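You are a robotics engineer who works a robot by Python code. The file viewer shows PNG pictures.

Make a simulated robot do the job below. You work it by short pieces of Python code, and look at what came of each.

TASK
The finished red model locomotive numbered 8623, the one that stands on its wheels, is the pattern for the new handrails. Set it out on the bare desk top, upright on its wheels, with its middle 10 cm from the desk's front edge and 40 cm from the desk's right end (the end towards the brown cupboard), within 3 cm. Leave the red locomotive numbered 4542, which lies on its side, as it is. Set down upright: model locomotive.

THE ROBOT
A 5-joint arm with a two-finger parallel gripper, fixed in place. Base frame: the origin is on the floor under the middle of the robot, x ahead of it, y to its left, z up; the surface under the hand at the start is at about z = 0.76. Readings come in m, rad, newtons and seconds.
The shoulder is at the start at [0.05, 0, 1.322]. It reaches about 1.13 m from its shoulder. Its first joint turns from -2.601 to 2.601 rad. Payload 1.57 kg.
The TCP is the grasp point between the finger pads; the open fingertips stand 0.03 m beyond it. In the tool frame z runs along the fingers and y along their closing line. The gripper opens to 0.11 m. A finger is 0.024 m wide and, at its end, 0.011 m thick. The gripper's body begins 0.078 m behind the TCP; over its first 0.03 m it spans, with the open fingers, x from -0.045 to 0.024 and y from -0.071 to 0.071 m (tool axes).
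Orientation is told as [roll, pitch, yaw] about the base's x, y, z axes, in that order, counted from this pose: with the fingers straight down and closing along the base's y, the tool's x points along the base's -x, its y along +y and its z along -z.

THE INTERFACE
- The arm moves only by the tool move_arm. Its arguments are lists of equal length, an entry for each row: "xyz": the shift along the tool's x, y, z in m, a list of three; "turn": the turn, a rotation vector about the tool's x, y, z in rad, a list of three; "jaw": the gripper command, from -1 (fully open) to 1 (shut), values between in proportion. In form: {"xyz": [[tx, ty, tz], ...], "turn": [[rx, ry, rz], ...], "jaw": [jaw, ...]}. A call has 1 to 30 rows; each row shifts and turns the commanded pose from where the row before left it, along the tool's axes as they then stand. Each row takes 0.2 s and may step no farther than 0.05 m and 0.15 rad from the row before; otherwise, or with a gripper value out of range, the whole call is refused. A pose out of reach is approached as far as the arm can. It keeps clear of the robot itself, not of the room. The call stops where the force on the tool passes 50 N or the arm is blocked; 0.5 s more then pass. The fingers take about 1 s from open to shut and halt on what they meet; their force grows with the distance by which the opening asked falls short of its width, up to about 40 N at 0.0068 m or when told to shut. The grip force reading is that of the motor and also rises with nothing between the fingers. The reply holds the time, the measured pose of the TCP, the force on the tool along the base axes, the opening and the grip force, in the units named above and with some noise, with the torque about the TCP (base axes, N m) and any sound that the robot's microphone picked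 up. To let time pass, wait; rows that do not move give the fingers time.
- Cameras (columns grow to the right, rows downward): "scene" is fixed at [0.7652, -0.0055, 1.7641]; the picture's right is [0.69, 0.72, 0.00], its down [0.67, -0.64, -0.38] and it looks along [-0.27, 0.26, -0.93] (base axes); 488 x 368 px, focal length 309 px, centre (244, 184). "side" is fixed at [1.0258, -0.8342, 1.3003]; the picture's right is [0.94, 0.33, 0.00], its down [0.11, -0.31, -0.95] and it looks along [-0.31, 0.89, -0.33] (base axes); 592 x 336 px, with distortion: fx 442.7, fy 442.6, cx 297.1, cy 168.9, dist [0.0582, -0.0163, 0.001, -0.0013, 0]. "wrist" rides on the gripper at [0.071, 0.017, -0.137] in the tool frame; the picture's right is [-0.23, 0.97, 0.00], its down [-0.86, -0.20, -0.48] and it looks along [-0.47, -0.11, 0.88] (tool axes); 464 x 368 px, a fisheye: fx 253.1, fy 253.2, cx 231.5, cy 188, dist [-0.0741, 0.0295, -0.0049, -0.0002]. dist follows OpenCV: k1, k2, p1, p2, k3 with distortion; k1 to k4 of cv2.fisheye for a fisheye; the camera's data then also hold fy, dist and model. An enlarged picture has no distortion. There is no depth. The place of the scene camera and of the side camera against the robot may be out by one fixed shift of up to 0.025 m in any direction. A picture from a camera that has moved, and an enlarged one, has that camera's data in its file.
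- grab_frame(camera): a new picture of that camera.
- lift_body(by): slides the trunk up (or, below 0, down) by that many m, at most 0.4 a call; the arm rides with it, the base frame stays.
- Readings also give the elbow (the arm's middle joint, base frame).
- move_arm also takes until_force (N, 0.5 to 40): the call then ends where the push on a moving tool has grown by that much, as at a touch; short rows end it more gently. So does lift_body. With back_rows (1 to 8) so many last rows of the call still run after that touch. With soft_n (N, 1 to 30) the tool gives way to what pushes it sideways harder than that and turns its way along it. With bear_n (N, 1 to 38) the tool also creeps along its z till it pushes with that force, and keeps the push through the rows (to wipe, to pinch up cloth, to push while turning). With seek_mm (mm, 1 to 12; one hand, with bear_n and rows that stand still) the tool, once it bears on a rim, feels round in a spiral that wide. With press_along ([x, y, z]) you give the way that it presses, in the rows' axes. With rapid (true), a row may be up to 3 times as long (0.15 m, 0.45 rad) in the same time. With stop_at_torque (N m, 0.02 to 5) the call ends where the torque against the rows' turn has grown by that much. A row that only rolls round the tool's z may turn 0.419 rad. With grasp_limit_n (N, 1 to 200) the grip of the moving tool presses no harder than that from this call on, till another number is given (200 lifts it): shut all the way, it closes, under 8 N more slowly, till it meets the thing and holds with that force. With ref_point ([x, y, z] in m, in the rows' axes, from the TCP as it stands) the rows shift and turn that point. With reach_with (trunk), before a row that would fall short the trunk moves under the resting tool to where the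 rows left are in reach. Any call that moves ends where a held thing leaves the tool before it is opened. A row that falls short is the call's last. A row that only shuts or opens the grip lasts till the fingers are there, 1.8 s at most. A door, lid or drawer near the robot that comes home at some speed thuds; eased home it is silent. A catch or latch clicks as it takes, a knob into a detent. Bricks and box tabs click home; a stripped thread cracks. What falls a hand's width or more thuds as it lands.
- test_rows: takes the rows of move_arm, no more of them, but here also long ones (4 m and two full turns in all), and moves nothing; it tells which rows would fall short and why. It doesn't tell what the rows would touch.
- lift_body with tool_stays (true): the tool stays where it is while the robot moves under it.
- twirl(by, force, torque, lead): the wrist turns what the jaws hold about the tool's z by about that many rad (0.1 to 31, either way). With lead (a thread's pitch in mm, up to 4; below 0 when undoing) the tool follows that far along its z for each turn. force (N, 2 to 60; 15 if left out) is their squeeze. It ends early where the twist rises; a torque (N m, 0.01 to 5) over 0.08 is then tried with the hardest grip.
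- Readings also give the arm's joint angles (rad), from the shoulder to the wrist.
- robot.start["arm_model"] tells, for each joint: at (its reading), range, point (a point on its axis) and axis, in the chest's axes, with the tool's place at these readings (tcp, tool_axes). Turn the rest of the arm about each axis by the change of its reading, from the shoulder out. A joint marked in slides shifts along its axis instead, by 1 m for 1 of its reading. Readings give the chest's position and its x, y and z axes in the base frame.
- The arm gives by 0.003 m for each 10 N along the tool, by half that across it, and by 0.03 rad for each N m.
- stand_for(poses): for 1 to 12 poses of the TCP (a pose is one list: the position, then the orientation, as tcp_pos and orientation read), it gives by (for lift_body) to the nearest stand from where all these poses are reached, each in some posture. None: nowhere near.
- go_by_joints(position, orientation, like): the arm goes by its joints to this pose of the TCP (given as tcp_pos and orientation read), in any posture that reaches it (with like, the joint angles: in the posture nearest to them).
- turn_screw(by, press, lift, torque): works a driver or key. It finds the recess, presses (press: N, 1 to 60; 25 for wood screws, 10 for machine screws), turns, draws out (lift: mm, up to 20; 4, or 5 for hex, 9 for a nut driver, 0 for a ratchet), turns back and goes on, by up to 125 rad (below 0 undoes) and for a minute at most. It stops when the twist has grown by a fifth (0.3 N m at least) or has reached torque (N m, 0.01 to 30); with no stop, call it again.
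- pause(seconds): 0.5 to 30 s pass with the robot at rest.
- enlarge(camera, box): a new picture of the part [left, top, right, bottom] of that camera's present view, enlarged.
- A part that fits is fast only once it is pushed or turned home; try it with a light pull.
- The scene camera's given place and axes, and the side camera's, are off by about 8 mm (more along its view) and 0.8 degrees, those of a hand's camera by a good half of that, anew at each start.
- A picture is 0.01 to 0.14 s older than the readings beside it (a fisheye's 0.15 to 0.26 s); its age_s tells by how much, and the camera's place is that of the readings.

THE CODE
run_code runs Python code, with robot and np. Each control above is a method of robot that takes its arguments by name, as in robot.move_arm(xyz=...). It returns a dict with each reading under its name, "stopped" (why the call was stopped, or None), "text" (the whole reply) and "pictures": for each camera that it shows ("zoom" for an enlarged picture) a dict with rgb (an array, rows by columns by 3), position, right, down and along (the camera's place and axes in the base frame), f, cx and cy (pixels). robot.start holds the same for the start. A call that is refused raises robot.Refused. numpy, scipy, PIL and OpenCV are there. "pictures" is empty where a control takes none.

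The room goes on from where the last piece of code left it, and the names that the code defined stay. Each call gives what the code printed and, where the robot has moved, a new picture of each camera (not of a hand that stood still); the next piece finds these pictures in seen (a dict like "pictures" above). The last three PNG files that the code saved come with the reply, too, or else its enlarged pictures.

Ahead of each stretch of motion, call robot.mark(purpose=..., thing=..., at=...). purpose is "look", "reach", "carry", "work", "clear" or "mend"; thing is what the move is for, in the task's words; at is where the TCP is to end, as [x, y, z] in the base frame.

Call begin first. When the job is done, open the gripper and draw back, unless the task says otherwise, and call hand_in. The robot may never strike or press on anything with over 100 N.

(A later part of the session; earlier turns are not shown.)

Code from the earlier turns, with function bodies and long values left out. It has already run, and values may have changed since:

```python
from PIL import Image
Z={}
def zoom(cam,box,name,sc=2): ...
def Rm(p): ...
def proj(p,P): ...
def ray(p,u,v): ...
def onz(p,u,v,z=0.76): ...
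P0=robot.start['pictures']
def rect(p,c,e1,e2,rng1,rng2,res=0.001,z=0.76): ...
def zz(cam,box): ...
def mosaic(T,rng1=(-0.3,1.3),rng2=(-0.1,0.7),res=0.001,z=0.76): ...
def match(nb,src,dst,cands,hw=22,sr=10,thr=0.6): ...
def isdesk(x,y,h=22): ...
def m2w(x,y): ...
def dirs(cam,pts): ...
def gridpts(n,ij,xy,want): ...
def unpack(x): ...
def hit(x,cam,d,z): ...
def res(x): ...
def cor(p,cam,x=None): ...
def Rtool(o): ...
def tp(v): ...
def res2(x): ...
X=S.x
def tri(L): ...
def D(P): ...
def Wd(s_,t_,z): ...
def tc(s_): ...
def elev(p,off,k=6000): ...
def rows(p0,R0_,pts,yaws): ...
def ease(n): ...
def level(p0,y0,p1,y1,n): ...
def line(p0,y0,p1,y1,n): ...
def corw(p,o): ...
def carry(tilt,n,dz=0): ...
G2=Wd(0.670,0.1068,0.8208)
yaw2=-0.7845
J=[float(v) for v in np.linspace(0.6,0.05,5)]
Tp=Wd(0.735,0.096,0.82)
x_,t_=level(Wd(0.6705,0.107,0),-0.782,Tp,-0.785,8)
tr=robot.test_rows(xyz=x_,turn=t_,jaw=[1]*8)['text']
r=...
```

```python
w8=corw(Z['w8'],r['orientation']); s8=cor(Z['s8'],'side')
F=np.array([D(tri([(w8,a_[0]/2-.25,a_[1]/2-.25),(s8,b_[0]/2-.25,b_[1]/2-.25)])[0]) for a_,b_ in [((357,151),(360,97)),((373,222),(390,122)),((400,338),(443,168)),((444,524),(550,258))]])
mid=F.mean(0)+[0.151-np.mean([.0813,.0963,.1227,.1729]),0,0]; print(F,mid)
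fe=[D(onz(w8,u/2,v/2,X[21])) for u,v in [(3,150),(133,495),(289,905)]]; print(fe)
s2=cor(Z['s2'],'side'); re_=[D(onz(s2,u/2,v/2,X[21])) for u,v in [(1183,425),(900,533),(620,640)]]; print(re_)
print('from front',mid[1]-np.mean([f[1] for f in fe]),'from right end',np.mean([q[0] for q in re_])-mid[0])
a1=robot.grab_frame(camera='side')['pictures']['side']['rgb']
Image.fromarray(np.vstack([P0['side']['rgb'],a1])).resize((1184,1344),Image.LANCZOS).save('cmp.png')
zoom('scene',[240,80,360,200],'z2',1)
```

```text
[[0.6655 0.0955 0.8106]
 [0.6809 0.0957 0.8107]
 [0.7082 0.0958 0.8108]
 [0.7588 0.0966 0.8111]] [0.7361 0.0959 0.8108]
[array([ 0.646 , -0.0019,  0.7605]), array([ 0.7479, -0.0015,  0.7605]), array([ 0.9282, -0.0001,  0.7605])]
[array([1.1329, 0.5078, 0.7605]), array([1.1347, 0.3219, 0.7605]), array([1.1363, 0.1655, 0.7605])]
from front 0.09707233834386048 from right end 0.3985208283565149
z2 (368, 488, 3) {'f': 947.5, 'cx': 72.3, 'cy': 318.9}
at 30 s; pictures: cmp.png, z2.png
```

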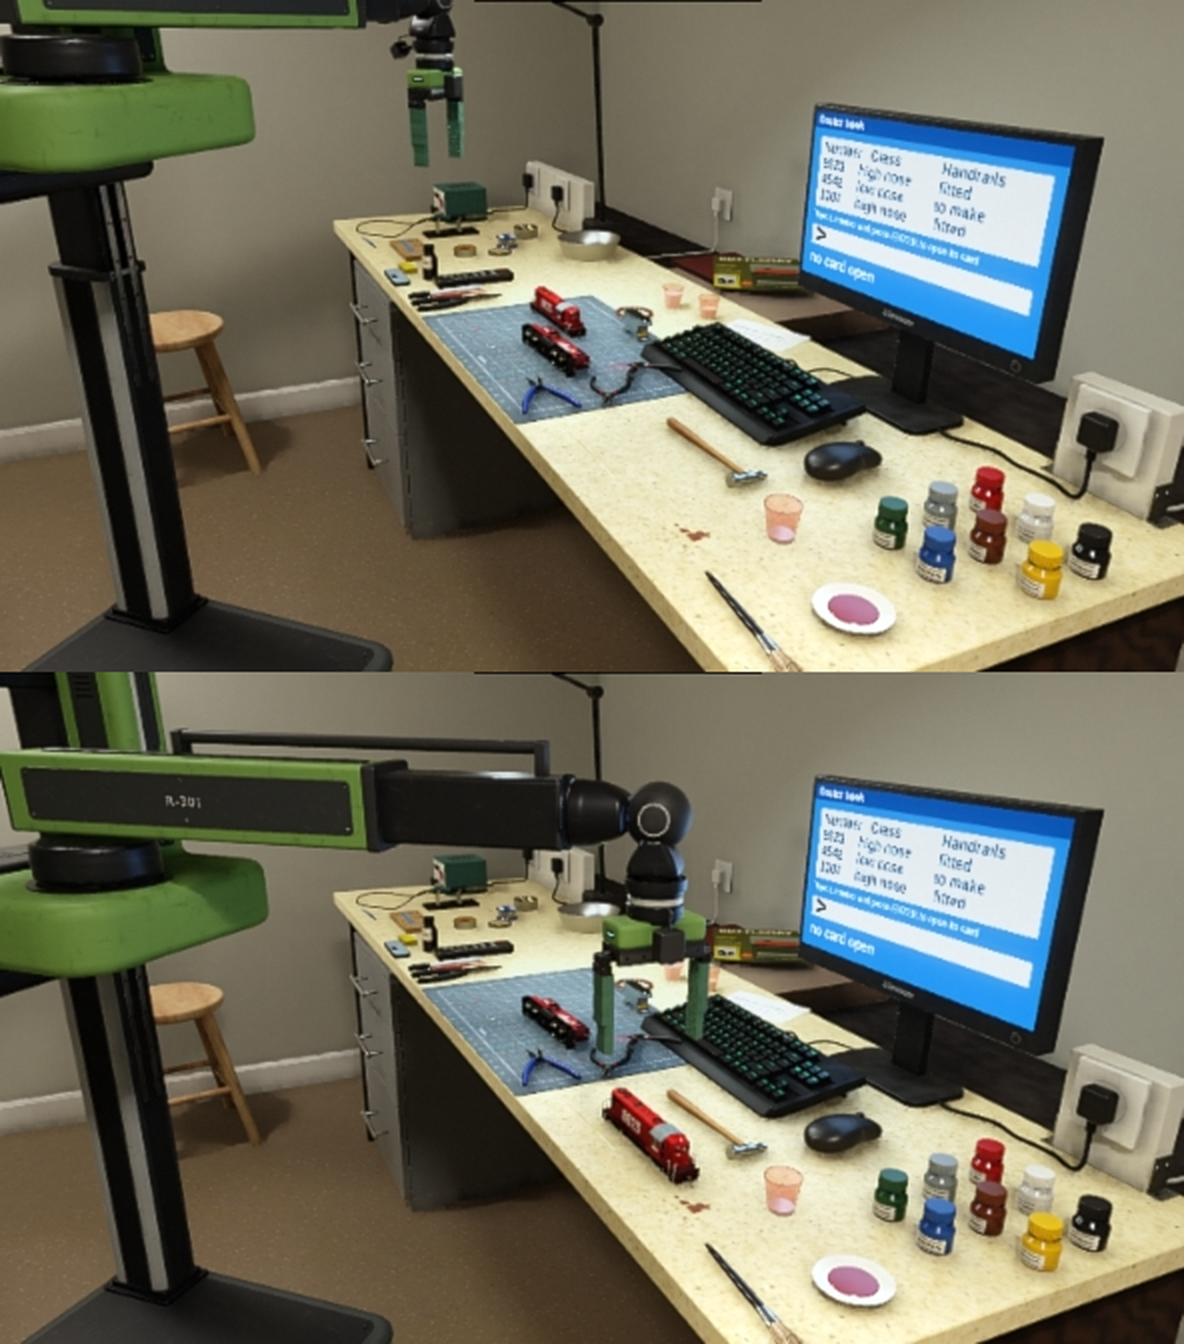

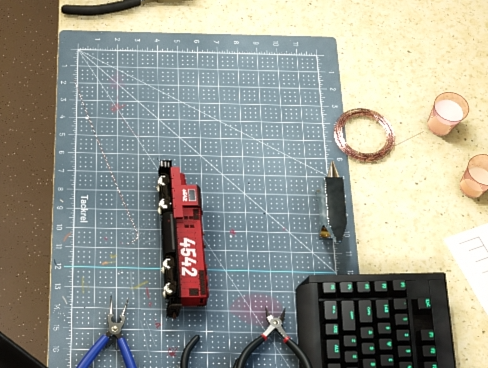

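Request:
hand_in()

```text
Handed in.
```

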